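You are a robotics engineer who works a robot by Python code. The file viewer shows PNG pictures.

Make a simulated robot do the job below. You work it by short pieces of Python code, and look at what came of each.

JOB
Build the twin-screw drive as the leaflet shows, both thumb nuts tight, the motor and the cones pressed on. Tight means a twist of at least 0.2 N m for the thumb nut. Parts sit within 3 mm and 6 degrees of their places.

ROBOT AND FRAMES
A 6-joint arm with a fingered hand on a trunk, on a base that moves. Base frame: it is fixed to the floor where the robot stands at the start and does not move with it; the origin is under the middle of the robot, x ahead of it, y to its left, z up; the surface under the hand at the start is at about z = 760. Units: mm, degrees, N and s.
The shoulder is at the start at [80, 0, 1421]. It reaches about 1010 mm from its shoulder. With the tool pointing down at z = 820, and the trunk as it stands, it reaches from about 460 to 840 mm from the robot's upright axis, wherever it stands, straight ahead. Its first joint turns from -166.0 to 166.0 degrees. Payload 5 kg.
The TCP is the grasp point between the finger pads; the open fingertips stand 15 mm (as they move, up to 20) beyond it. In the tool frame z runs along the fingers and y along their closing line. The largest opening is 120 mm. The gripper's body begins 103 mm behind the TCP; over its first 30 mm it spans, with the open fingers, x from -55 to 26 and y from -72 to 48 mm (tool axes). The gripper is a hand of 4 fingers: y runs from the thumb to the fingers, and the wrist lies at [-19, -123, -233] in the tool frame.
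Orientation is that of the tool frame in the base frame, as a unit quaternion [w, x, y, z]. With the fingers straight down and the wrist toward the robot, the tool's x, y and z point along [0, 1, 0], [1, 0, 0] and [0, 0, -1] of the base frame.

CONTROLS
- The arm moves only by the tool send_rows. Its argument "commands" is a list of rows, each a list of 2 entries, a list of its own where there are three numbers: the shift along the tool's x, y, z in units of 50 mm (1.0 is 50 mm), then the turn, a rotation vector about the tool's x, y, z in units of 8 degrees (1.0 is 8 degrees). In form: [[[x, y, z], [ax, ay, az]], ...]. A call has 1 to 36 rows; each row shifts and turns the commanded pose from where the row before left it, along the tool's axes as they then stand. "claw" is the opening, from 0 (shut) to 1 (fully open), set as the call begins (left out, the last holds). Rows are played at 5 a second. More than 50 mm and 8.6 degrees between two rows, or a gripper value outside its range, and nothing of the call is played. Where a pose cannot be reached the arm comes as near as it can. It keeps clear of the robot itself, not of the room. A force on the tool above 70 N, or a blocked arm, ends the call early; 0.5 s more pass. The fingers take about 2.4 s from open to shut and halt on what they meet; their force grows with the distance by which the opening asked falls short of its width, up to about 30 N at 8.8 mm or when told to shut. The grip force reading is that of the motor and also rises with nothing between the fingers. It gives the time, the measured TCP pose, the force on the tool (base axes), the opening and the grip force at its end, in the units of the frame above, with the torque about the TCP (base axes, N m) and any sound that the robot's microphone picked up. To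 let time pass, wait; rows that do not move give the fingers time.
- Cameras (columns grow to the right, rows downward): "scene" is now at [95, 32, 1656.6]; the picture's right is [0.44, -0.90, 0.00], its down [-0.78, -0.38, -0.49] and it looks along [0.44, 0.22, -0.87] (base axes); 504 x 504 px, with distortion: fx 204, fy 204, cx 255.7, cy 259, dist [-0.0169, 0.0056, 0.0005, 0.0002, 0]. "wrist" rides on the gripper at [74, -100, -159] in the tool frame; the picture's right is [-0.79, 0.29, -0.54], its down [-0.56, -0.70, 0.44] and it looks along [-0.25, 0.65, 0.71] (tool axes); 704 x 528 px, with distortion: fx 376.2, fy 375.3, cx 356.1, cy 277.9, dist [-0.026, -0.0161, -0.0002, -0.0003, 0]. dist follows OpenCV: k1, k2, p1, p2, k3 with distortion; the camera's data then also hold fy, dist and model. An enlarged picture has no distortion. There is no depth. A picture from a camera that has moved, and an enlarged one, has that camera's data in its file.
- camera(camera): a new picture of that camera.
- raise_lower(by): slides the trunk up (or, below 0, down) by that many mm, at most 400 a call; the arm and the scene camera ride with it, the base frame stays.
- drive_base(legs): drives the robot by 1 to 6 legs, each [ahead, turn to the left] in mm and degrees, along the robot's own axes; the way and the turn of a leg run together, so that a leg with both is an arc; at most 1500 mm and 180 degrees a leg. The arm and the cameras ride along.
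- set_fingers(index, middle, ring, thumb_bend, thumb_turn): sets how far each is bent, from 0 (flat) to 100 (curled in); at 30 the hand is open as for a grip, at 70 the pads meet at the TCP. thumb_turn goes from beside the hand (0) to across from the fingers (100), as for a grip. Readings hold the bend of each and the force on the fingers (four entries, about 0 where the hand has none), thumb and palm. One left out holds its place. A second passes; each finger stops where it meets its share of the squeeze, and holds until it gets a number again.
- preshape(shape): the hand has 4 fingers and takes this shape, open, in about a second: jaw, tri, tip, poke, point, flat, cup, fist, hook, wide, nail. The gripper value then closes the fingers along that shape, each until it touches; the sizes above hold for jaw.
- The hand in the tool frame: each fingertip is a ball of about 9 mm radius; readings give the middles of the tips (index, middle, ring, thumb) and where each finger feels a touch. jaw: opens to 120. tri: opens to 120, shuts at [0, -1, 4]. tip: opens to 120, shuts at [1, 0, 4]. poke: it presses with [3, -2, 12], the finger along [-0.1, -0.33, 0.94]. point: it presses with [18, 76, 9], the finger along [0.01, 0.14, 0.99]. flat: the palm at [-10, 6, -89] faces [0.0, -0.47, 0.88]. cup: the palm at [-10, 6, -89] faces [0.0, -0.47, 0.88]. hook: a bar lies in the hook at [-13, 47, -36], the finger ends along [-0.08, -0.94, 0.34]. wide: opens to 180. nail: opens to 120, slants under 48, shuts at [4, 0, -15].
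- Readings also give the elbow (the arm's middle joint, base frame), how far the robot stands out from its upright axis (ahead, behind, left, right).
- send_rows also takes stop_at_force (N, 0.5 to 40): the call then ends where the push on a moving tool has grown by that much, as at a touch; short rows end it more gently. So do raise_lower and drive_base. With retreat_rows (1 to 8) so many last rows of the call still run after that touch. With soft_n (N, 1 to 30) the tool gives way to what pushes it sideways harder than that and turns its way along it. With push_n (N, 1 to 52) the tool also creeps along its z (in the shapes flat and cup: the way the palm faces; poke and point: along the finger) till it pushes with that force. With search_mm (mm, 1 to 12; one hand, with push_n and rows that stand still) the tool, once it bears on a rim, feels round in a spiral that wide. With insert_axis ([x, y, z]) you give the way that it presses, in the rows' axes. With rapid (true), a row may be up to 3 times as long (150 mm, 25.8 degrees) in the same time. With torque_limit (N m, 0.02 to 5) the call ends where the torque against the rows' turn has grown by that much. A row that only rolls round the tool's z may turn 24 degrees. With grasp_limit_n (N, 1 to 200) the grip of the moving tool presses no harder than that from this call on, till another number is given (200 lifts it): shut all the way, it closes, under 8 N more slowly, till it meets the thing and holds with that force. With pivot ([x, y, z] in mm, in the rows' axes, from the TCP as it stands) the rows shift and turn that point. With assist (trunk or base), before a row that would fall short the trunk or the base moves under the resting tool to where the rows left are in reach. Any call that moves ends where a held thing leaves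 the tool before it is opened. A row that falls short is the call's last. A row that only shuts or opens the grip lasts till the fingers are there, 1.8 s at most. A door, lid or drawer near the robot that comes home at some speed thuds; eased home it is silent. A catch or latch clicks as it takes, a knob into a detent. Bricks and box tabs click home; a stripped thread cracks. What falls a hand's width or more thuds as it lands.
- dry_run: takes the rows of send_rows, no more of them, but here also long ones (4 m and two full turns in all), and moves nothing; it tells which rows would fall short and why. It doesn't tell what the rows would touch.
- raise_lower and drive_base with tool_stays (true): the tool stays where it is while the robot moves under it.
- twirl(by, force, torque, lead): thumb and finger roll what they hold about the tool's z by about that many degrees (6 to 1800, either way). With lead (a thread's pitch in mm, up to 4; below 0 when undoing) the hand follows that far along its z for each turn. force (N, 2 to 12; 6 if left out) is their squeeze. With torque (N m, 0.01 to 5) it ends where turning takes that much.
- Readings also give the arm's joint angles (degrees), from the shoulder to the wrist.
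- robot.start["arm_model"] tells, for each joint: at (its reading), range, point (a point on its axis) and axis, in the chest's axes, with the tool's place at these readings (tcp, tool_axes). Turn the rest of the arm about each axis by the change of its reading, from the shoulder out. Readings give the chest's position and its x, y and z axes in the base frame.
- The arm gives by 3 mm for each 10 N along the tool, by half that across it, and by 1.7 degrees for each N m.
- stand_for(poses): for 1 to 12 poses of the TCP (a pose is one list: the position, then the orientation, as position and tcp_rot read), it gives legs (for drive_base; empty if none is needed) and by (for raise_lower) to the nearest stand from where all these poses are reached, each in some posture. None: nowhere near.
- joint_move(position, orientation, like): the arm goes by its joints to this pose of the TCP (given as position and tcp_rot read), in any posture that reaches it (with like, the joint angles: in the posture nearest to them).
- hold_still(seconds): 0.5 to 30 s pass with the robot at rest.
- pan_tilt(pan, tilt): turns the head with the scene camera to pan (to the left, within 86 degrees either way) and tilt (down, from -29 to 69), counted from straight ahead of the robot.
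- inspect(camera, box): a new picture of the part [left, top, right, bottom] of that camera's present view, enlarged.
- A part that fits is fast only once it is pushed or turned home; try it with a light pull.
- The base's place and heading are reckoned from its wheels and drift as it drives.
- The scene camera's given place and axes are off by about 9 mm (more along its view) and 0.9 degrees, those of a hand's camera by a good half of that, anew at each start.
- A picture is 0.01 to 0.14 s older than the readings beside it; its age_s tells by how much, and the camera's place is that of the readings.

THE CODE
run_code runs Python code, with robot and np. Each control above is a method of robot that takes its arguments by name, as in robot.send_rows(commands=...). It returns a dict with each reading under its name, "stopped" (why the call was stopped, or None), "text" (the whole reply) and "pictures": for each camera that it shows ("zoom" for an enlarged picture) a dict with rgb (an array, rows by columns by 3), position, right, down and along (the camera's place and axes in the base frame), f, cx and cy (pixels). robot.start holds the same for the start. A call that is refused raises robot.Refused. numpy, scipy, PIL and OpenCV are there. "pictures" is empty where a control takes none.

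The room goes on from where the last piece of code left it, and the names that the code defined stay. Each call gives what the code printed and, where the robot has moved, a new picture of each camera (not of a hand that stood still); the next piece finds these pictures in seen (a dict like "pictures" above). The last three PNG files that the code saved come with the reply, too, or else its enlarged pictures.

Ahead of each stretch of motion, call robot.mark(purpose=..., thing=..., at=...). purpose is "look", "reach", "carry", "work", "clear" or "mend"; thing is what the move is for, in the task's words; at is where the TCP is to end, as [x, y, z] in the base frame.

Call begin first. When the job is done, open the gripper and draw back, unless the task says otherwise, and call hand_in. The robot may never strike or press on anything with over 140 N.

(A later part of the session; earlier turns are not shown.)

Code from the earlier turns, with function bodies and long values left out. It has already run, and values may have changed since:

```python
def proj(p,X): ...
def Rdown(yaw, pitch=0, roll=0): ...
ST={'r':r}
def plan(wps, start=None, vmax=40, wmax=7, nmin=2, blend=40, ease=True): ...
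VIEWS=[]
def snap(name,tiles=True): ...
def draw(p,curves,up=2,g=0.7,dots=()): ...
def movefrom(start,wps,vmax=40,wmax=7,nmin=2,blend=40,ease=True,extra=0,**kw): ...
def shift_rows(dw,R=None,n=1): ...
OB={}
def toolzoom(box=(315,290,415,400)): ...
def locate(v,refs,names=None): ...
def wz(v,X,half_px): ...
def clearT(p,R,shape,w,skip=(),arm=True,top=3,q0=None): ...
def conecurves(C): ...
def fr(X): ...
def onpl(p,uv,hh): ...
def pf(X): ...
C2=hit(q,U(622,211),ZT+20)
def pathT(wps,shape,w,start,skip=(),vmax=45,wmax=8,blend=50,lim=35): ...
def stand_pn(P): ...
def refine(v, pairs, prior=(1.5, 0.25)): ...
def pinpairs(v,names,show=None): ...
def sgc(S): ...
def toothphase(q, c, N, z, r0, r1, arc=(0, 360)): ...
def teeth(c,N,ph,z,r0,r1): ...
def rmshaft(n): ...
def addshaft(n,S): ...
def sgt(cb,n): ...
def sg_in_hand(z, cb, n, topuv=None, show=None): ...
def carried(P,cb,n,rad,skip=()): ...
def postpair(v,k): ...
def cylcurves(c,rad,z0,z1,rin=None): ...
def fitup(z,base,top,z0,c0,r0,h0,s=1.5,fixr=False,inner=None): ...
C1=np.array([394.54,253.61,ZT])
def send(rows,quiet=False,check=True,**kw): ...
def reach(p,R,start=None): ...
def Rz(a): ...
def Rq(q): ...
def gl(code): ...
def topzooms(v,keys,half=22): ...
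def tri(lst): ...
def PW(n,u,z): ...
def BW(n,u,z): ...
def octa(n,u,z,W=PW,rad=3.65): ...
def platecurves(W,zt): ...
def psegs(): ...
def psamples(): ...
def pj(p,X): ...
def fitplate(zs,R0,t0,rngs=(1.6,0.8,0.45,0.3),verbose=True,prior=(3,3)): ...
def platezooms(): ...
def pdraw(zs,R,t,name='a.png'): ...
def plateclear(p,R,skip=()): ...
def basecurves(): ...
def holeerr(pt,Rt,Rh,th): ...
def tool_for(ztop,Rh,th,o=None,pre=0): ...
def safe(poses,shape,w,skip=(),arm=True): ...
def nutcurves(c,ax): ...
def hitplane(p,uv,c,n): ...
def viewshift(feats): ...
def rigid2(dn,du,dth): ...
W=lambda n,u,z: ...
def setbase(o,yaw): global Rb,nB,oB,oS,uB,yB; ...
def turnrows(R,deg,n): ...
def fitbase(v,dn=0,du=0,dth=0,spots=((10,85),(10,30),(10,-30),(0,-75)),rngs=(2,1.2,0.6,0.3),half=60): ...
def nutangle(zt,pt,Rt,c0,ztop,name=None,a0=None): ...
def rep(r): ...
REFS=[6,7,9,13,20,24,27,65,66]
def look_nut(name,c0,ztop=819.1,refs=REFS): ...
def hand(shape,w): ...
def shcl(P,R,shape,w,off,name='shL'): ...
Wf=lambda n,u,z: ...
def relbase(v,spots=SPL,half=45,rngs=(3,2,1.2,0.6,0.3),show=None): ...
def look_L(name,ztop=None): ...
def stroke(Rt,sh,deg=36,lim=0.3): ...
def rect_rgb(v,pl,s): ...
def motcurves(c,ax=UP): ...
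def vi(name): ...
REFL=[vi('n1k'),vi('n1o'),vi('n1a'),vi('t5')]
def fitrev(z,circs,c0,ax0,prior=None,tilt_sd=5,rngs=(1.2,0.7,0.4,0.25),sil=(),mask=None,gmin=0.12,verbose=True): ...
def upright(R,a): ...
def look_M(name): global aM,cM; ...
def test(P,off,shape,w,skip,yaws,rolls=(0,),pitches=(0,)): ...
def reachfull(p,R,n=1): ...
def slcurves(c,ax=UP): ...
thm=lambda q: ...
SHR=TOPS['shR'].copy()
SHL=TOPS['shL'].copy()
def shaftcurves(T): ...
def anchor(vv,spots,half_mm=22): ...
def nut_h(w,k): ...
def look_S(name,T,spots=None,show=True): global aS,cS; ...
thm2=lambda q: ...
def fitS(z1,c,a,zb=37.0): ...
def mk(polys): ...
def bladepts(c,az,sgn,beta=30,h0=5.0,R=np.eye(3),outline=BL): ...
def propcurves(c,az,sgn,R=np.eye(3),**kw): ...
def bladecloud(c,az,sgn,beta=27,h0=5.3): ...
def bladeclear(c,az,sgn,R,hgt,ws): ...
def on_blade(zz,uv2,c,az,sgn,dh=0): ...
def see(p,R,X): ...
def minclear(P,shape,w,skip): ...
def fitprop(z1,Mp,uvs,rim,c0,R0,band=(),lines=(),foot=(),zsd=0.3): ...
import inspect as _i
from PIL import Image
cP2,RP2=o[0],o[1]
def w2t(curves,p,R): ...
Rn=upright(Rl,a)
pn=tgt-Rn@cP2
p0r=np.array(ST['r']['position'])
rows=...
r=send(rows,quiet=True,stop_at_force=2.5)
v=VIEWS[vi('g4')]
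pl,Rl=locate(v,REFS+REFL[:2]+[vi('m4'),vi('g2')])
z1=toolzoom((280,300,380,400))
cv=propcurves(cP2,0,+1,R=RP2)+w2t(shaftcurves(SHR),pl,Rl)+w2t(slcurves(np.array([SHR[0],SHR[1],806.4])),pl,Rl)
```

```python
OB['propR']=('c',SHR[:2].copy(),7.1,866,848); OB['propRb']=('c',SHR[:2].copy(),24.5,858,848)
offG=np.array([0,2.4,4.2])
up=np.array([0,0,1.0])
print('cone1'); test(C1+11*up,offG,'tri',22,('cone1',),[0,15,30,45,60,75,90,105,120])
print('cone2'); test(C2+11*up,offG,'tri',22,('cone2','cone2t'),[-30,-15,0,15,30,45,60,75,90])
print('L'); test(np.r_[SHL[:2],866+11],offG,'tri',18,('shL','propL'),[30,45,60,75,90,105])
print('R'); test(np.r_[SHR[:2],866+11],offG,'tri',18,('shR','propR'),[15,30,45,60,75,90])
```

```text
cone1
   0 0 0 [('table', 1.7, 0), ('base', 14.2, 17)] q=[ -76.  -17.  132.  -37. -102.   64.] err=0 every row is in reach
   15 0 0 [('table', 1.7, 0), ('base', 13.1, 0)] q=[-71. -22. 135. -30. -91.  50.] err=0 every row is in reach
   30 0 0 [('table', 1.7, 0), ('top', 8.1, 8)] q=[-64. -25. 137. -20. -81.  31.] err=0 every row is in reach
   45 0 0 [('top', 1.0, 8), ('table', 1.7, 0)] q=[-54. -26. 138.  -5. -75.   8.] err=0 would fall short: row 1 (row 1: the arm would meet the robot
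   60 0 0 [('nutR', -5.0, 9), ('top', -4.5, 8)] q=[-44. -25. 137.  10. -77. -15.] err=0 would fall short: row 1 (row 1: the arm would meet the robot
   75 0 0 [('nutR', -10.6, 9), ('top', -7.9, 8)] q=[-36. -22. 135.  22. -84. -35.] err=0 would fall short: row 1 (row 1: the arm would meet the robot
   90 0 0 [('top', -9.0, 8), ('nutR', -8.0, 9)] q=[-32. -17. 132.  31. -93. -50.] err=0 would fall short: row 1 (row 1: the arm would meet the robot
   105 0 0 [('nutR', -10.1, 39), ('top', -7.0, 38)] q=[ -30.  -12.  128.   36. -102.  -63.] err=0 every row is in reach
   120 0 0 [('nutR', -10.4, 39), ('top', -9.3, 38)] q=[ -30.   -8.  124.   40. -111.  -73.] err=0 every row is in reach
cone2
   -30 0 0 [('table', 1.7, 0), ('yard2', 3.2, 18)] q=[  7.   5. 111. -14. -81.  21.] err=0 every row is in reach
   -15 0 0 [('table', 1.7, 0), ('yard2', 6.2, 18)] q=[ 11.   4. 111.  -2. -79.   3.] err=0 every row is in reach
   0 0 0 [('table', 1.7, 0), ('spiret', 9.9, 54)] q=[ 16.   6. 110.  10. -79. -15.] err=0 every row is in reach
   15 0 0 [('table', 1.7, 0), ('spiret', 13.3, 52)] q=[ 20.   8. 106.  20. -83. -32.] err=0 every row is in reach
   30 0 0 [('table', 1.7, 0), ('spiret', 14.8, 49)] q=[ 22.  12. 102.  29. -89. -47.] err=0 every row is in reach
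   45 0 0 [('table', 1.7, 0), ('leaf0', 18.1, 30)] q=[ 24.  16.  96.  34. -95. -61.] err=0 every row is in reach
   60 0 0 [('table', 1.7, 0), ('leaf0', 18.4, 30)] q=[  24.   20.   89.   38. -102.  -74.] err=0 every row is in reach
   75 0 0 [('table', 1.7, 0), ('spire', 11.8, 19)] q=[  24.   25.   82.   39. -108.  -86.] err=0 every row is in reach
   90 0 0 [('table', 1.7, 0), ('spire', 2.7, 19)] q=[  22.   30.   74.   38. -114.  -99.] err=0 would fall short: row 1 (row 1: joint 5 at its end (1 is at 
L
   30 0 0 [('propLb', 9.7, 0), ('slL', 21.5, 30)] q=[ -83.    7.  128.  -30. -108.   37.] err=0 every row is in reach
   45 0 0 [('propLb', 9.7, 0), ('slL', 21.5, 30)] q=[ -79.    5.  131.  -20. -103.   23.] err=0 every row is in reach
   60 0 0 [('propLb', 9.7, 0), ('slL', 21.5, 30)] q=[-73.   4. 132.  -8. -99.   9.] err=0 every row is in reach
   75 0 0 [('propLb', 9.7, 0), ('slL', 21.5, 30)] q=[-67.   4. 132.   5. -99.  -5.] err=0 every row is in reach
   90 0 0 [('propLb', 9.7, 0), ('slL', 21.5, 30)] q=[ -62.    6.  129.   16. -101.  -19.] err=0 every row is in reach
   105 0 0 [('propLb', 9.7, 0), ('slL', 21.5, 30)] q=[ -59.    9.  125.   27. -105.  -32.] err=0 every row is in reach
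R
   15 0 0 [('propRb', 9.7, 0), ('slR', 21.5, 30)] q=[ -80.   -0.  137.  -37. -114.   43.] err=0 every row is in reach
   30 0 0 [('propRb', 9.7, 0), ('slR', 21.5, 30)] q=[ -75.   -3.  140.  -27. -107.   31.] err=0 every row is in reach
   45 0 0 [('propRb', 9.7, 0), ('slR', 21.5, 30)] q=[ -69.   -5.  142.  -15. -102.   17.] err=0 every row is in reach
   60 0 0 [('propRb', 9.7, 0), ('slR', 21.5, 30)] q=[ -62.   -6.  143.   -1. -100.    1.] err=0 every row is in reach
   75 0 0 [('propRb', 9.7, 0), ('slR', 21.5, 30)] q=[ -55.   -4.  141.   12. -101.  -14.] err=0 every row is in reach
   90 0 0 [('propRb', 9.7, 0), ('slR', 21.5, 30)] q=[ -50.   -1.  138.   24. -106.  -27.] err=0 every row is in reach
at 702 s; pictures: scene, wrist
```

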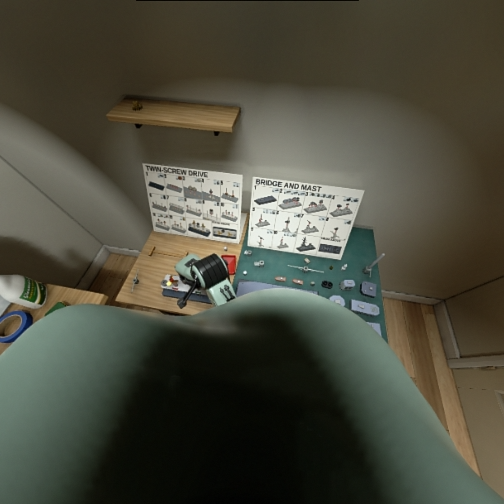

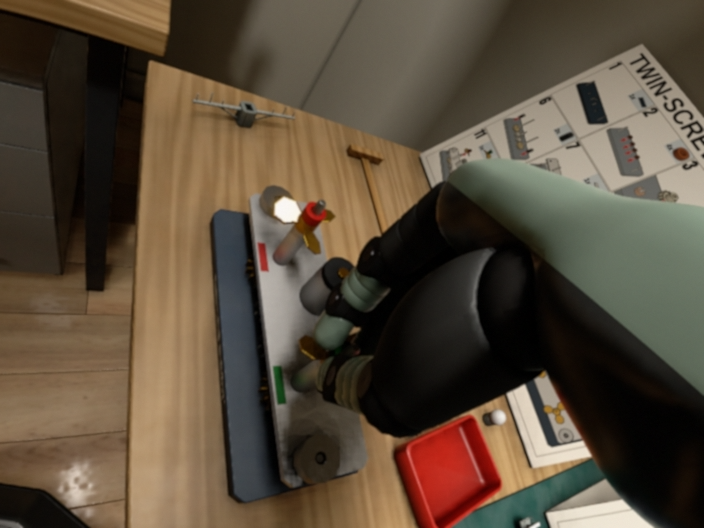

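```python
RC=Rdown(12)
pG=C1+11*up-RC@offG
p1=pl+np.array([0,0,1.2])
wps=[(p1+np.array([0,0,36.]),Rl),(np.array([386,290,903.]),Rdown(40)),(np.array([pG[0],pG[1]-4,865.]),Rdown(18)),(pG+np.array([0,0,24.]),RC)]
print(pG)
print(pathT(wps,'tri',20,(p1,Rl),skip=('propR','slR'),vmax=30,blend=25))
P=plan(wps,start=(p1,Rl),vmax=30,wmax=8,blend=25)
print(len(P)); 
for p,R in P: print(np.round(p,0), clearT(p,R,'tri',20,skip=('propR','slR'))[0])
```

```text
[392.19 253.11 776.5 ]
0 [377. 346. 868.] [('propRb', -3.2, 30), ('shR', 8.0, 30)] q=[-55.  -6. 140.  12. -98. -12.] err=0
1 [377. 346. 879.] [('propRb', 7.7, 30), ('shR', 8.0, 30)] q=[ -55.   -5.  141.   12. -101.  -12.] err=0
2 [377. 345. 898.] [('shR', 14.8, 30), ('propRb', 26.6, 30)] q=[ -54.   -3.  143.   13. -105.  -11.] err=0
3 [378. 335. 904.] [('shR', 15.8, 0), ('propRb', 32.5, 30)] q=[ -56.   -3.  145.    8. -105.   -6.] err=0
4 [381. 323. 904.] [('shR', 14.4, 0), ('propRb', 32.2, 30)] q=[ -58.   -5.  147.    2. -105.   -0.] err=2
5 [383. 310. 904.] [('shR', 17.7, 0), ('propRb', 32.2, 0)] q=[ -60.   -5.  147.   -5. -106.    6.] err=10
6 [385. 298. 903.] [('shR', 26.4, 0), ('propRb', 31.9, 0)] q=[ -63.   -6.  147.  -12. -108.   11.] err=15
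7 [387. 285. 897.] [('propRb', 31.5, 0), ('shR', 36.3, 0)] q=[ -66.   -7.  147.  -18. -108.   18.] err=17
8 [389. 271. 886.] [('propRb', 33.8, 0), ('shR', 48.7, 0)] q=[ -68.  -10.  147.  -24. -107.   25.] err=14
9 [391. 258. 873.] [('nutR', 43.2, 0), ('propRb', 43.4, 0)] q=[ -70.  -13.  147.  -28. -106.   33.] err=8
10 [392. 251. 854.] [('nutR', 31.3, 0), ('postR', 38.9, 0)] q=[ -70.  -17.  146.  -30. -103.   39.] err=0
11 [392. 251. 828.] [('nutR', 18.4, 0), ('top', 22.2, 0)] q=[ -71.  -18.  142.  -31. -100.   45.] err=0
12 [392. 253. 810.] [('top', 17.6, 0), ('nutR', 17.6, 0)] q=[-72. -19. 140. -31. -98.  48.] err=0
13 [392. 253. 800.] [('cone1', 10.4, 30), ('top', 17.5, 1)] q=[-72. -19. 138. -32. -97.  50.] err=0
rows 13 max dq 7.0
[(array([376.59, 346.11, 868.48]), array([[-0.96,  0.29, -0.02],
       [ 0.29,  0.96,  0.01],
       [ 0.03,  0.  , -1.  ]])), (array([376.59, 346.11, 879.45]), array([[-0.96,  0.29, -0.02],
       [ 0.29,  0.96,  0.01],
       [ 0.03,  0.  , -1.  ]])), (array([376.82, 344.72, 898.26]), array([[-0.96,  0.29, -0.02],
       [ 0.29,  0.96,  0.01],
       [ 0.03,  0.  , -1.  ]])), (array([378.43, 335.1 , 904.19]), array([[-0.92,  0.4 , -0.02],
       [ 0.4 ,  0.92,  0.01],
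       [ 0.02,  0.  , -1.  ]])), (array([380.51, 322.69, 903.86]), array([[-0.86,  0.51, -0.01],
       [ 0.51,  0.86,  0.01],
       [ 0.02,  0.  , -1.  ]])), (array([382.6 , 310.28, 903.54]), array([[-0.79,  0.62, -0.01],
       [ 0.62,  0.79,  0.01],
       [ 0.01, -0.  , -1.  ]])), (array([384.68, 297.85, 902.95]), array([[-0.7 ,  0.71, -0.  ],
       [ 0.71,  0.7 ,  0.  ],
       [ 0.  , -0.  , -1.  ]])), (array([386.75, 284.93, 897.37]), array([[-0.61,  0.8 ,  0.  ],
       [ 0.8 ,  0.61,  0.  ],
       [ 0.  ,  0.  , -1.  ]])), (array([388.81, 271.44, 885.75]), array([[-0.5 ,  0.87,  0.  ],
       [ 0.87,  0.5 ,  0.  ],
       [ 0.  ,  0.  , -1.  ]])), (array([390.83, 258.15, 872.83]), array([[-0.39,  0.92,  0.  ],
       [ 0.92,  0.39,  0.  ],
       [ 0.  ,  0.  , -1.  ]])), (array([392.02, 251.01, 853.99]), array([[-0.29,  0.96,  0.  ],
       [ 0.96,  0.29,  0.  ],
       [ 0.  ,  0.  , -1.  ]])), (array([392.19, 251.41, 827.87]), array([[-0.25,  0.97,  0.  ],
       [ 0.97,  0.25,  0.  ],
       [ 0.  ,  0.  , -1.  ]])), (array([392.19, 252.55, 809.62]), array([[-0.22,  0.97,  0.  ],
       [ 0.97,  0.22,  0.  ],
       [ 0.  ,  0.  , -1.  ]])), (array([392.19, 253.11, 800.5 ]), array([[-0.21,  0.98,  0.  ],
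       [ 0.98,  0.21,  0.  ],
       [ 0.  ,  0.  , -1.  ]]))]
14
[377. 346. 868.] [('propRb', -3.2, 30), ('shR', 8.0, 30), ('motor', 27.2, 0)]
[377. 346. 879.] [('propRb', 7.7, 30), ('shR', 8.0, 30), ('motor', 33.5, 0)]
[377. 345. 898.] [('shR', 14.8, 30), ('propRb', 26.6, 30), ('motor', 48.4, 0)]
[378. 335. 904.] [('shR', 15.8, 0), ('propRb', 32.5, 30), ('motor', 57.9, 0)]
[381. 323. 904.] [('shR', 14.4, 0), ('propRb', 32.2, 30), ('motor', 65.4, 0)]
[383. 310. 904.] [('shR', 17.7, 0), ('propRb', 32.2, 0), ('nutR', 71.1, 30)]
[385. 298. 903.] [('shR', 26.4, 0), ('propRb', 31.9, 0), ('nutR', 70.3, 30)]
[387. 285. 897.] [('propRb', 31.5, 0), ('shR', 36.3, 0), ('nutR', 64.8, 0)]
[389. 271. 886.] [('propRb', 33.8, 0), ('shR', 48.7, 0), ('nutR', 53.2, 0)]
[391. 258. 873.] [('nutR', 43.2, 0), ('propRb', 43.4, 0), ('postR', 48.1, 0)]
[392. 251. 854.] [('nutR', 31.3, 0), ('postR', 38.9, 0), ('top', 40.4, 0)]
[392. 251. 828.] [('nutR', 18.4, 0), ('top', 22.2, 0), ('postR', 28.2, 0)]
[392. 253. 810.] [('top', 17.6, 0), ('nutR', 17.6, 0), ('cone1', 17.9, 0)]
[392. 253. 800.] [('cone1', 10.4, 30), ('top', 17.5, 1), ('nutR', 18.5, 1)]
at 702 s; pictures: none, as the robot has not moved
```

```python
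wps=[(p1+np.array([0,0,33.]),Rl),(np.array([420,300,898.]),Rdown(42)),(np.array([pG[0]+16,pG[1]-4,850.]),Rdown(18)),(pG+np.array([0,0,24.]),RC)]
P=pathT(wps,'tri',20,(p1,Rl),skip=('propR','slR'),vmax=30,blend=22)
```

```text
0 [377. 346. 868.] [('propRb', -3.2, 30), ('shR', 8.0, 30)] q=[-55.  -6. 140.  12. -98. -12.] err=0
1 [377. 346. 880.] [('shR', 8.0, 30), ('propRb', 8.2, 30)] q=[ -55.   -5.  141.   12. -101.  -12.] err=0
2 [378. 344. 898.] [('shR', 14.8, 0), ('propRb', 26.1, 30)] q=[ -54.   -3.  143.   13. -105.  -11.] err=0
3 [388. 334. 901.] [('shR', 12.9, 0), ('propRb', 29.0, 30)] q=[ -55.   -3.  145.    7. -105.   -6.] err=0
4 [398. 323. 900.] [('shR', 17.3, 0), ('propRb', 28.4, 0)] q=[ -56.   -5.  146.    2. -104.   -1.] err=0
5 [409. 312. 899.] [('propRb', 29.6, 0), ('shR', 29.8, 0)] q=[ -56.   -5.  146.   -4. -104.    4.] err=0
6 [417. 299. 895.] [('propRb', 34.4, 0), ('shR', 42.9, 0)] q=[ -57.   -7.  147.   -9. -104.   10.] err=0
9 [408. 254. 851.] [('nutR', 33.4, 0), ('top', 38.8, 0)] q=[ -65.  -16.  145.  -26. -101.   35.] err=0
10 [401. 251. 828.] [('nutR', 22.8, 0), ('top', 24.6, 0)] q=[-69. -18. 142. -29. -99.  42.] err=0
11 [395. 252. 810.] [('cone1', 17.7, 15), ('top', 18.5, 0)] q=[-71. -19. 140. -31. -97.  48.] err=0
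12 [392. 253. 800.] [('cone1', 10.4, 30), ('top', 17.5, 1)] q=[-72. -19. 138. -32. -97.  50.] err=0
rows 12 max dq 9.0
at 702 s; pictures: none, as the robot has not moved
```

```python
robot.mark(purpose='clear',thing='green propeller',at=[float(x) for x in p1+np.array([0,0,33.])])
r=send(shift_rows(np.array([0,0,1.2]),Rl,2)+[[[0,0,0],[0,0,0]]]*2,quiet=True,claw=19/120)
rep(r)
wps=[(p1+np.array([0,0,33.]),Rl),(np.array([428,304,897.]),Rdown(42)),(np.array([pG[0]+20,pG[1]-4,848.]),Rdown(18)),(pG+np.array([0,0,24.]),RC)]
P=plan(wps,start=(p1,Rl),vmax=30,wmax=8,blend=22)
print(minclear(P[2:],'tri',22,('propR','slR')))
```

```text
yaw 73.1 F tool [ 0.  -0.3 -0.2] Mz 0.02 w 19.9 ff [0.0, 0.2, 0.0] tips [[12.6, 18.4, 5.2], [0.6, -20.3, 2.8]] touch None
(11.0, 'cone1', 10)
at 704 s; pictures: scene, wrist
```

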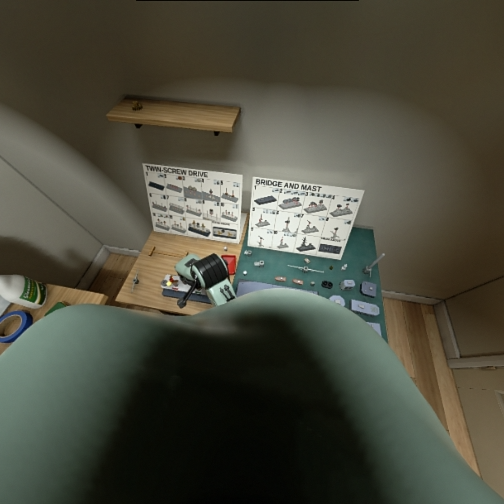

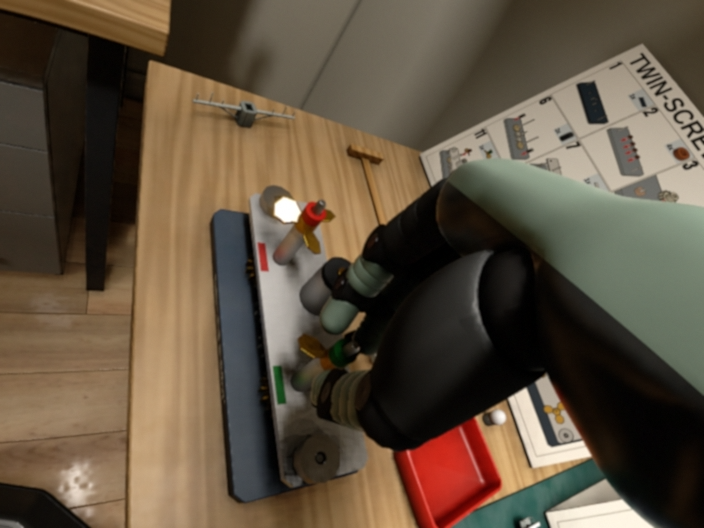

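```python
snap('g5'); v=VIEWS[vi('g5')]
pl,Rl=locate(v,REFS+REFL[:2]+[vi('m4'),vi('g2')])
print(pl, p1)
za=wz(v,np.r_[SHL[:2],852],40); zb=wz(v,np.r_[SHR[:2],852],45)
ia=draw(za,shaftcurves(SHL)+cylcurves(SHL[:2],7.1,848,865.5),g=0.6)
ib=draw(zb,shaftcurves(SHR)+cylcurves(SHR[:2],7.1,848,865.5),g=0.6)
Image.fromarray(ia).save('pa.png'); Image.fromarray(ib).save('pb.png')
```

```text
reg n 74 inl 66 med 0.08 [-0.16 -2.18 -1.22  0.17  0.16  0.11]
[376.63 346.06 867.29] [376.59 346.11 868.48]
at 704 s; pictures: pa.png, pb.png
```

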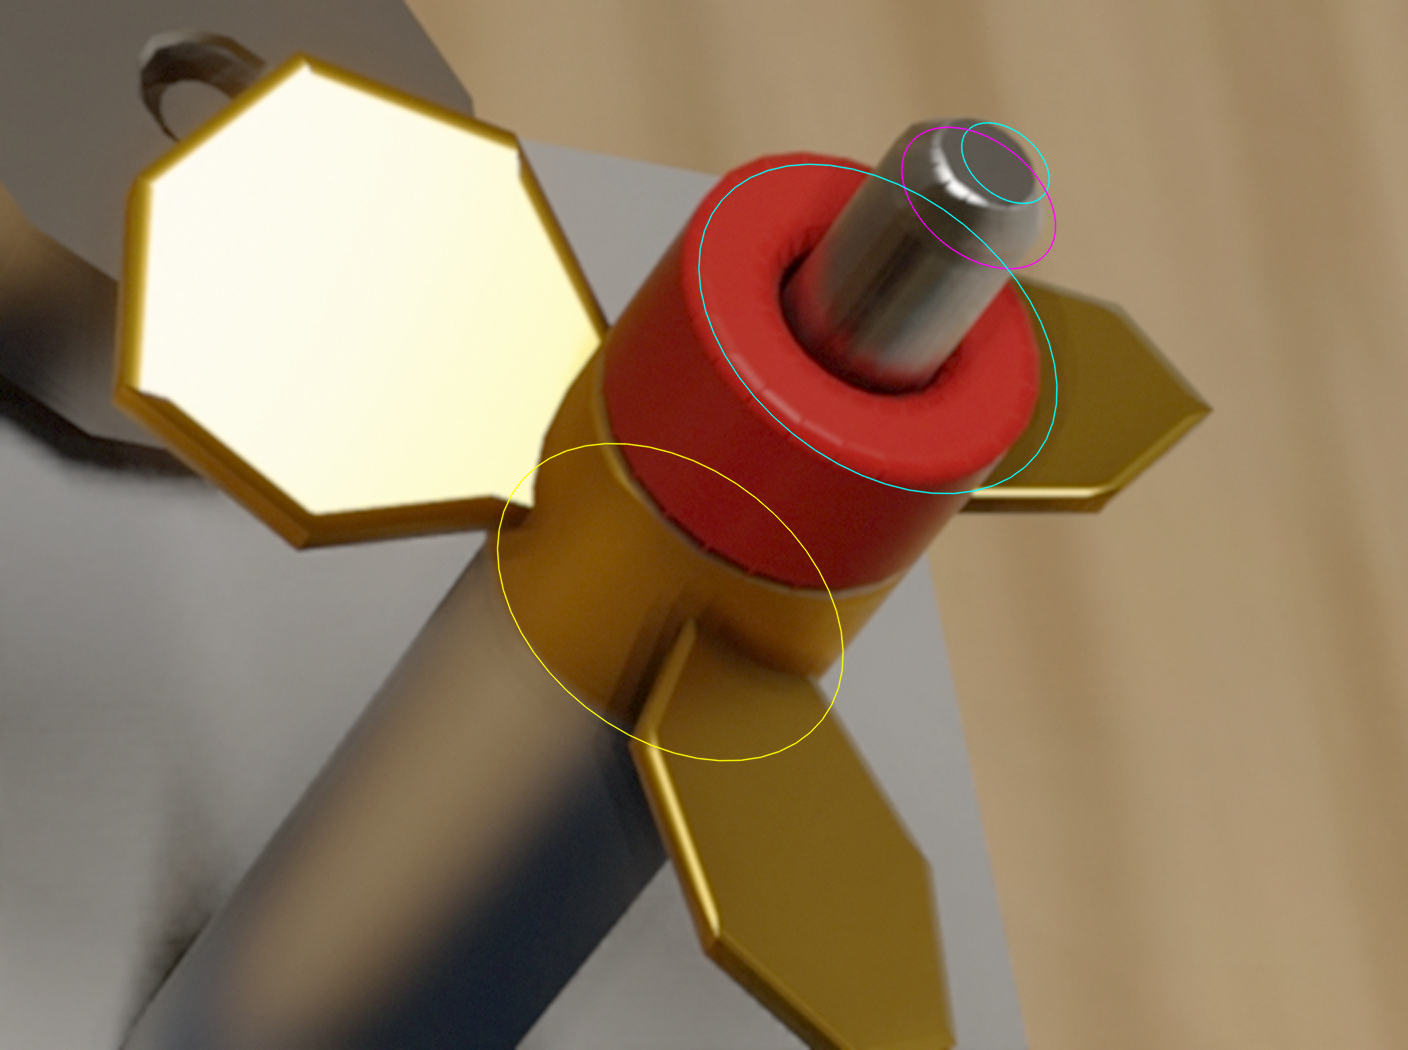

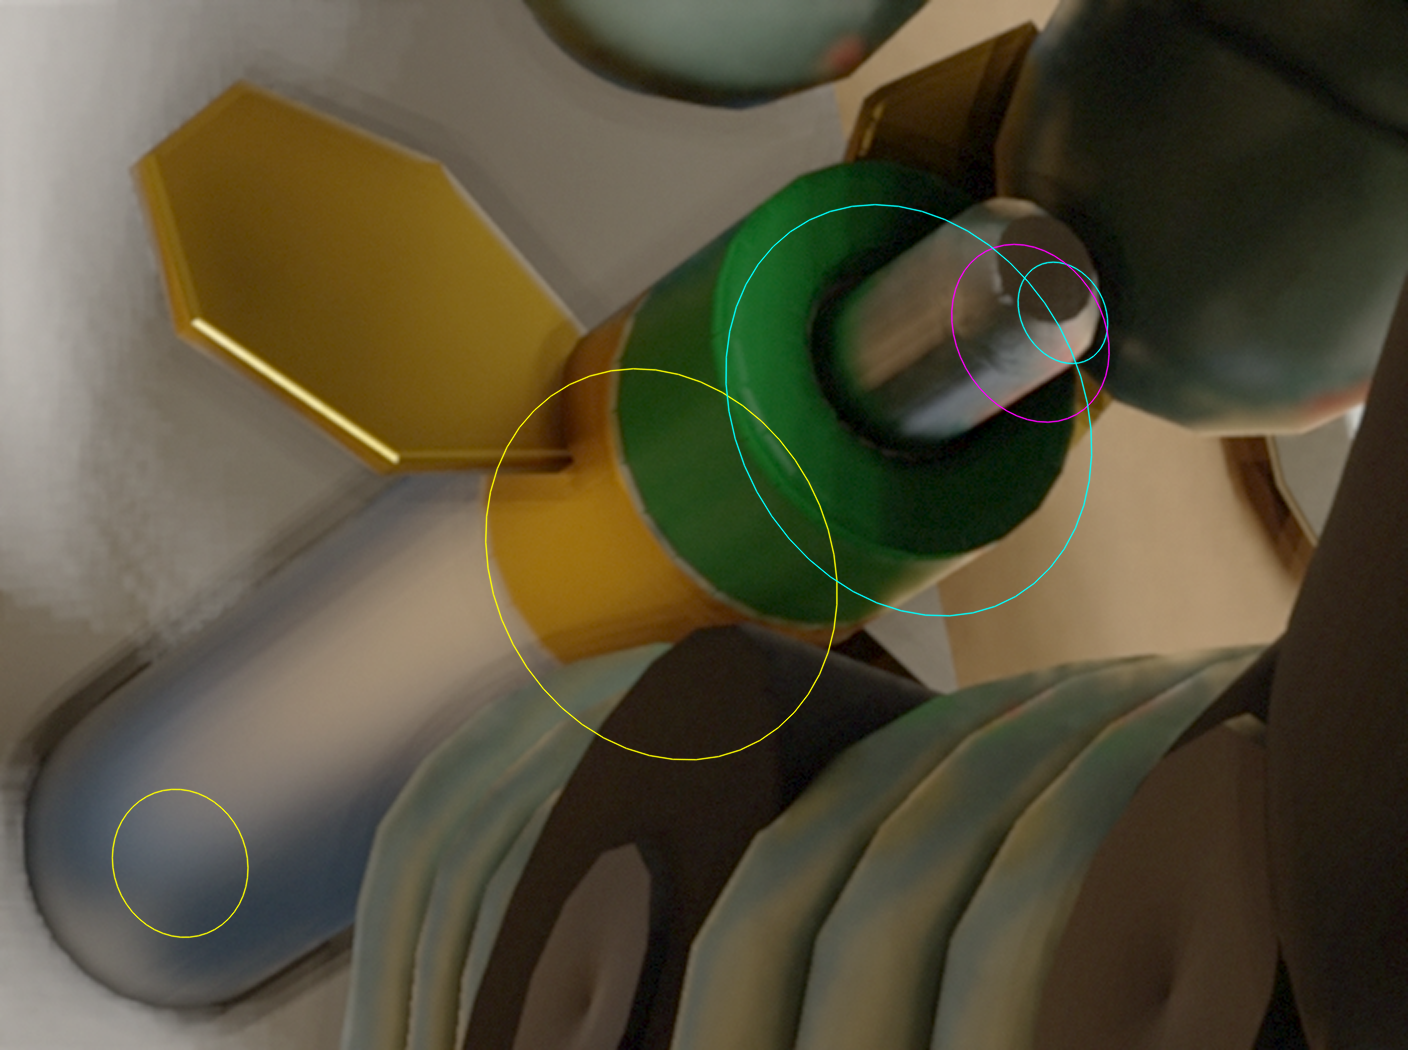

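```python
p1=pl.copy()
wps=[(p1+np.array([0,0,35.]),Rl),(np.array([428,304,897.]),Rdown(42)),(np.array([pG[0]+20,pG[1]-4,848.]),Rdown(18)),(pG+np.array([0,0,25.]),RC)]
robot.mark(purpose='reach',thing='first cone',at=[float(x) for x in pG])
r=movefrom((p1,Rl),wps,vmax=30,wmax=8,blend=22,quiet=True,claw=23/120)
rep(r); print(r['stopped'])
snap('c1'); v=VIEWS[vi('c1')]
pl,Rl=locate(v,REFS+REFL[:2]+[vi('m4'),vi('g2')])
print(pl,Rl, pG+np.array([0,0,25.]))
za=wz(v,C1+10*up,35)
Image.fromarray(draw(za,conecurves(C1),g=0.6)).save('pa.png')
```

```text
yaw 11.6 F tool [-0.4 -0.3 -0.1] Mz -0.02 w 23.8 ff [0.0, 0.0, 0.0] tips [[11.6, 19.3, 4.9], [0.2, -21.3, 3.2]] touch None
None
reg n 51 inl 45 med 0.07 [-0.69  0.89  0.72 -0.05 -0.08  0.02]
[390.9  252.78 803.32] [[-0.2   0.98  0.  ]
 [ 0.98  0.2   0.  ]
 [ 0.    0.   -1.  ]] [392.19 253.11 801.5 ]
at 707 s; pictures: scene, wrist, pa.png
```

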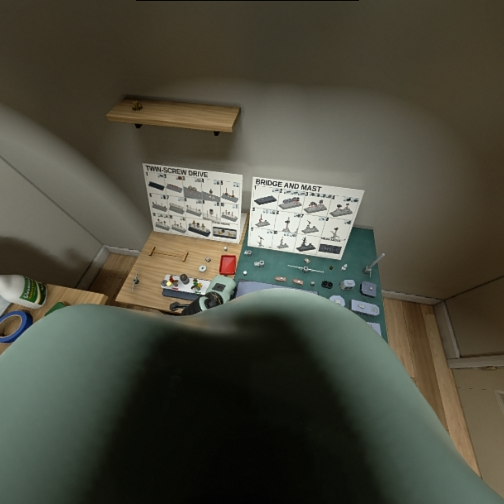

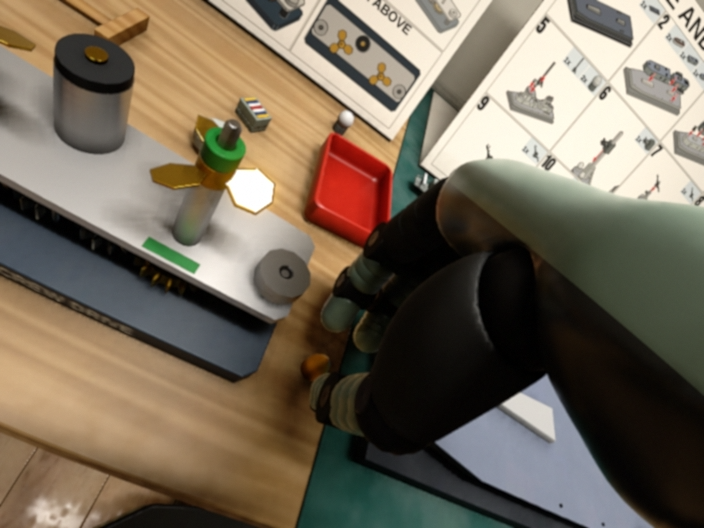

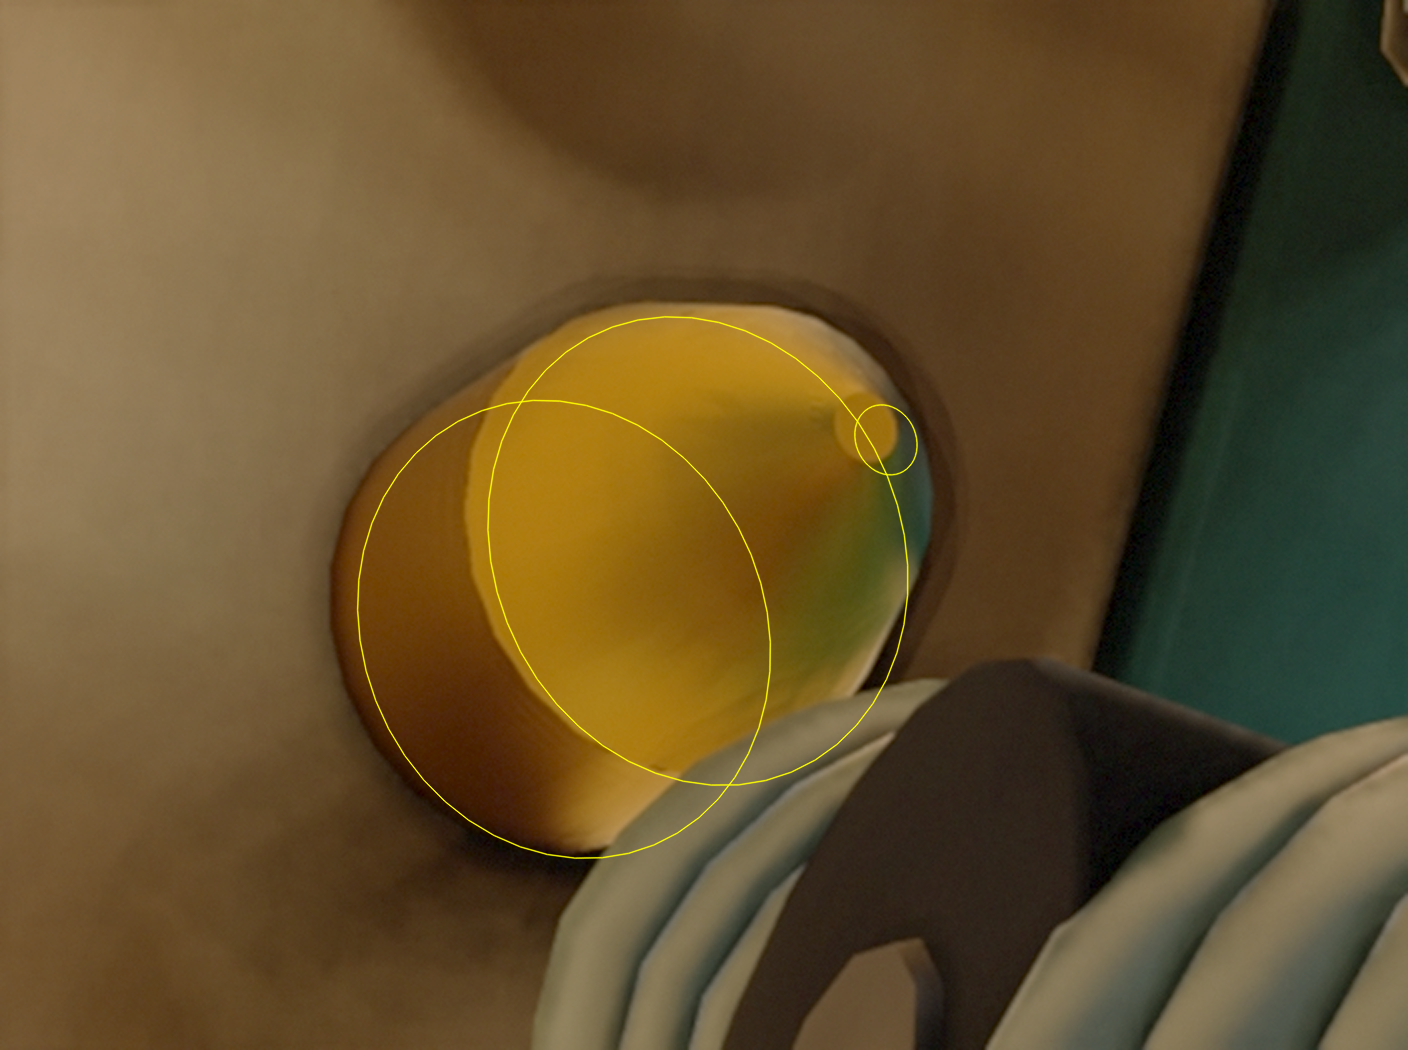

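```python
from scipy.optimize import least_squares
print([ (np.round(c[0][:,2].mean()-C1[2],2), np.round(np.linalg.norm(c[0][0,:2]-C1[:2]),2)) for c in conecurves(C1)])
def dist_curve(z,X,uv):
    q=proj(z,X)*2; d=[]
    for u in uv:
        a=q[:-1]; b=q[1:]; t=np.clip(((u-a)*(b-a)).sum(1)/((b-a)**2).sum(1),0,1)
        e=u-(a+t[:,None]*(b-a)); i=np.argmin((e**2).sum(1)); n=np.array([-(b-a)[i,1],(b-a)[i,0]]); n/=np.linalg.norm(n)
        d.append(np.sign(e[i]@n)*np.linalg.norm(e[i]))
    return np.array(d)
def circ(c,ax,h,r,n=180):
    ax=np.array(ax,float); ax/=np.linalg.norm(ax); e1=np.cross(ax,[0,1,0.01]); e1/=np.linalg.norm(e1); e2=np.cross(ax,e1)
    t=np.linspace(0,2*np.pi,n+1); return np.array(c)+h*ax+r*(np.cos(t)[:,None]*e1+np.sin(t)[:,None]*e2)
foot=np.array([(372,466),(342,520),(331,590),(345,690),(385,762),(450,820),(520,848),(580,852)],float)
edge=np.array([(600,310),(520,358),(478,425),(465,505),(480,600),(525,690),(600,748),(660,768)],float)
tip=np.array([866,427.])
e15=np.array([(785,308),(830,325),(880,368),(912,415),(932,490),(928,540)],float)
def f(x):
    c=np.array([x[0],x[1],C1[2]])
    return np.r_[dist_curve(za,circ(c,up,0.2,x[2]),foot),dist_curve(za,circ(c,up,x[3],x[2]),edge),(proj(za,(c+x[4]*up)[None])[0]*2-tip)*2,dist_curve(za,circ(c,up,x[5],x[6]),e15),(x[5]-15)*3]
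s=least_squares(f,[C1[0]-.5,C1[1]+.3,6.9,9,20,15,4.8]); print(s.x, np.round(s.fun,1))
C1n=np.array([s.x[0],s.x[1],C1[2]]); CS=s.x[2:]
def conecv(c,ax): return [(circ(c,ax,0.2,CS[0]),(255,255,0)),(circ(c,ax,CS[1],CS[0]),(255,0,255)),(circ(c,ax,CS[3],CS[4]),(0,255,255)),(circ(c,ax,CS[2],1.0),(0,255,0)),(circ(c,ax,0,3.0),(255,255,255))]
Image.fromarray(draw(za,conecv(C1n,up),g=0.6)).save('pa.png')
```

```text
[(np.float64(0.5), np.float64(6.9)), (np.float64(9.0), np.float64(6.9)), (np.float64(20.0), np.float64(1.0))]
[394.31 254.31   6.95   9.04  20.16  14.94   5.1 ] [-2.  -0.3 -1.9  0.9  1.   0.3 -0.1  1.   0.7  1.4  1.4 -1.1 -1.   3.7 -0.4 -3.4 -0.4 -0.6  0.4  0.7 -0.8  0.3  0.2 -0.9 -0.2]
at 707 s; pictures: pa.png
```

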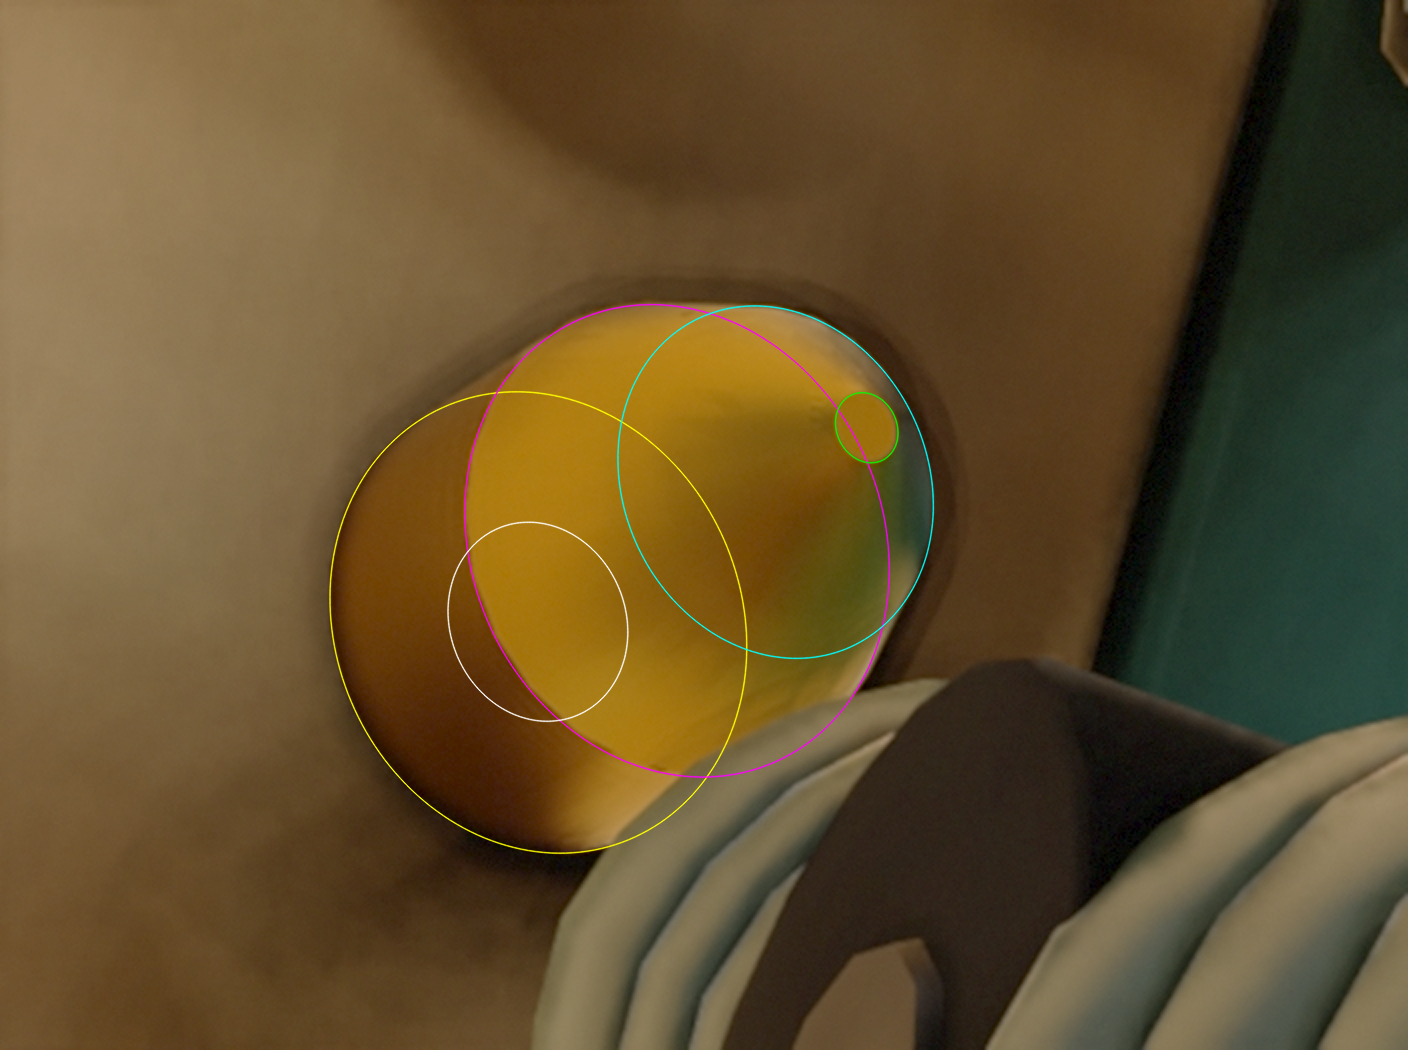

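```python
from scipy.spatial.transform import Rotation as Rot
RG=Rdown(12)@Rot.from_euler('x',-3,degrees=True).as_matrix()
offG=np.array([0,1.9,4.2])
pG=C1n+12.2*up-RG@offG
print(pG, pG-pl, ST['r']['tips'] if 'tips' in ST['r'] else list(ST['r'].keys()))
print(clearT(pG,RG,'tri',23,skip=()))
r=movefrom((pl,Rl),[(pG+8*up,RG),(pG,RG)],vmax=7,wmax=2,blend=3,quiet=True,stop_at_force=1.5)
rep(r); print(r['stopped'])
snap('c2'); v=VIEWS[vi('c2')]
pl,Rl=locate(v,REFS+REFL[:2]+[vi('m4'),vi('c1')])
print(pl, pl-pG, 'cone in tool', Rl.T@(C1n+12.2*up-pl))
za=wz(v,C1+10*up,45)
Image.fromarray(draw(za,conecv(C1n,up),g=0.6)).save('pa.png')
```

```text
[392.24 253.87 777.59] [  1.34   1.08 -25.73] ['stopped', 'text', 'time', 'position', 'tcp_rot', 'ft_force', 'moment', 'grip_width', 'finger_force', 'shape', 'bend', 'finger forces', 'fingertips', 'joint angles', 'elbow', "joints allow a turn about the tool's z of", 'trunk travel left (down, up)', 'robot x, y, heading', 'stands out', 'chest position', 'chest axes', 'head pan, tilt', 'pictures']
([('table', 1.8, 15), ('cone1', 5.2, 30), ('base', 13.5, 0)], 'q=[-75. -22. 135. -35. -92.  56.] err=0')
  yaw 12.3 F tool [-0.  -0.4  0.9] Mz -0.02 w 23.8 ff [0.1, 0.1, 0.0] tips [[11.6, 19.3, 4.9], [0.2, -21.3, 3.2]] touch None
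None
reg n 67 inl 61 med 0.04 [-0.48 -0.41  0.75  0.06 -0.1  -0.02]
[392.22 254.82 778.2 ] [-0.02  0.95  0.6 ] cone in tool [-0.95  1.72  4.78]
at 709 s; pictures: scene, wrist, pa.png
```

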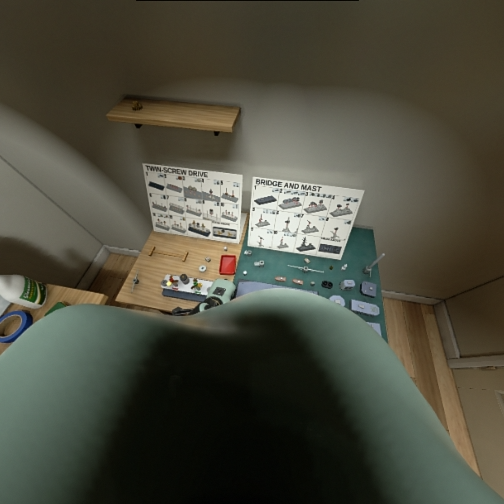

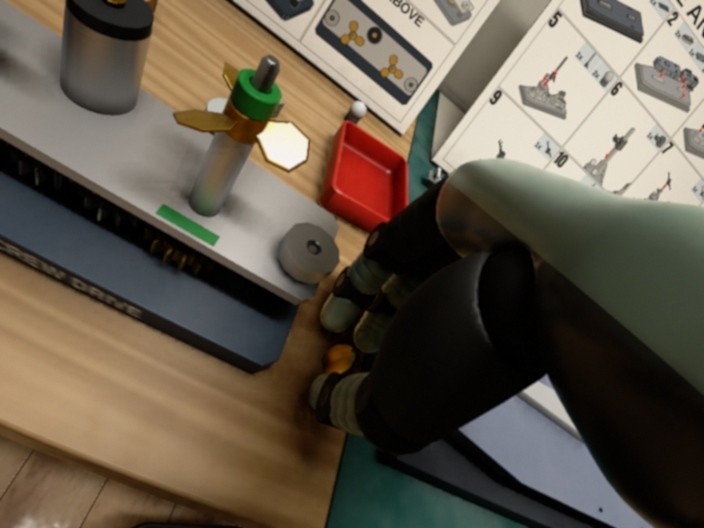

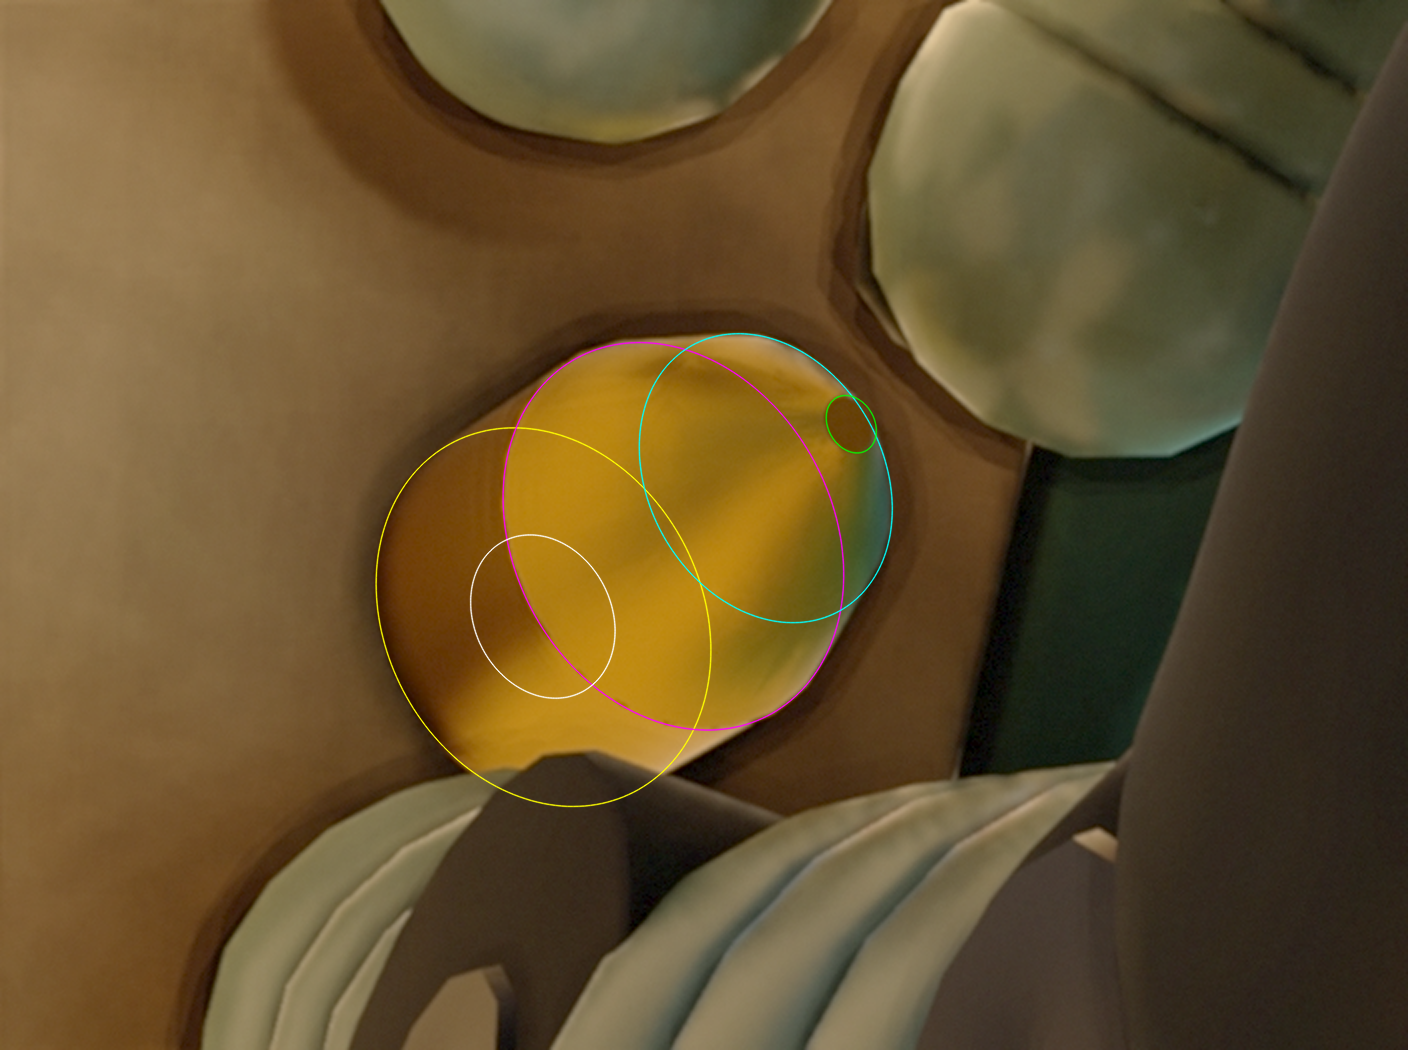

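```python
d=Rl@np.array([-0.7,0,0])+np.array([0,0,-1.6])
r=send(shift_rows(d,Rl,2),quiet=True,stop_at_force=1.0); rep(r); print(r['stopped'])
r=send([[[0,0,0],[0,0,0]]]*6,quiet=True,claw=0,grasp_limit_n=5); rep(r); print(r['fingertips'])
snap('c3'); v=VIEWS[vi('c3')]
pl,Rl=locate(v,REFS+REFL[:2]+[vi('m4'),vi('c1'),vi('c2')])
print(pl, 'cone in tool', Rl.T@(C1n-pl), Rl.T@up)
cK=Rl.T@(C1n-pl); aK=Rl.T@up
z1=toolzoom((300,325,380,395))
Image.fromarray(draw(z1,conecv(cK,aK),g=0.55)).save('pa.png')
```

```text
NOTE ["stopped in row 2: the force on the tool changed by as much as was asked; the commanded pose now lies on the row's line, as far along as the tool got"]
  yaw 12.3 F tool [0.7 0.6 0.5] Mz 0.0 w 23.9 ff [0.1, 0.1, 0.1] tips [[11.6, 19.3, 4.9], [0.2, -21.3, 3.2]] touch None
stopped in row 2: the force on the tool changed by as much as was asked; the commanded pose now lies on the row's line, as far along as the tool got
  yaw 12.3 F tool [ 0.1  0.1 -0.5] Mz -0.04 w 2.9 ff [2.7, 2.7, 4.1] tips [[11.8, 8.0, 4.4], [0.6, -13.1, 3.6]] touch [[5.9, 4.2, 7.2], [-5.1, 4.4, 7.0], None, [-0.4, -4.8, 5.1]]
[[11.8, 8.0, 4.4], [-11.1, 9.3, 4.4], [-33.0, -6.6, -76.3], [0.6, -13.1, 3.6]]
reg n 100 inl 89 med 0.03 [ 0.63  0.05  0.84 -0.1  -0.05 -0.14]
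[392.61 253.91 777.79] cone in tool [ 0.01  1.03 16.55] [ 0.    0.04 -1.  ]
at 712 s; pictures: scene, wrist, pa.png
```

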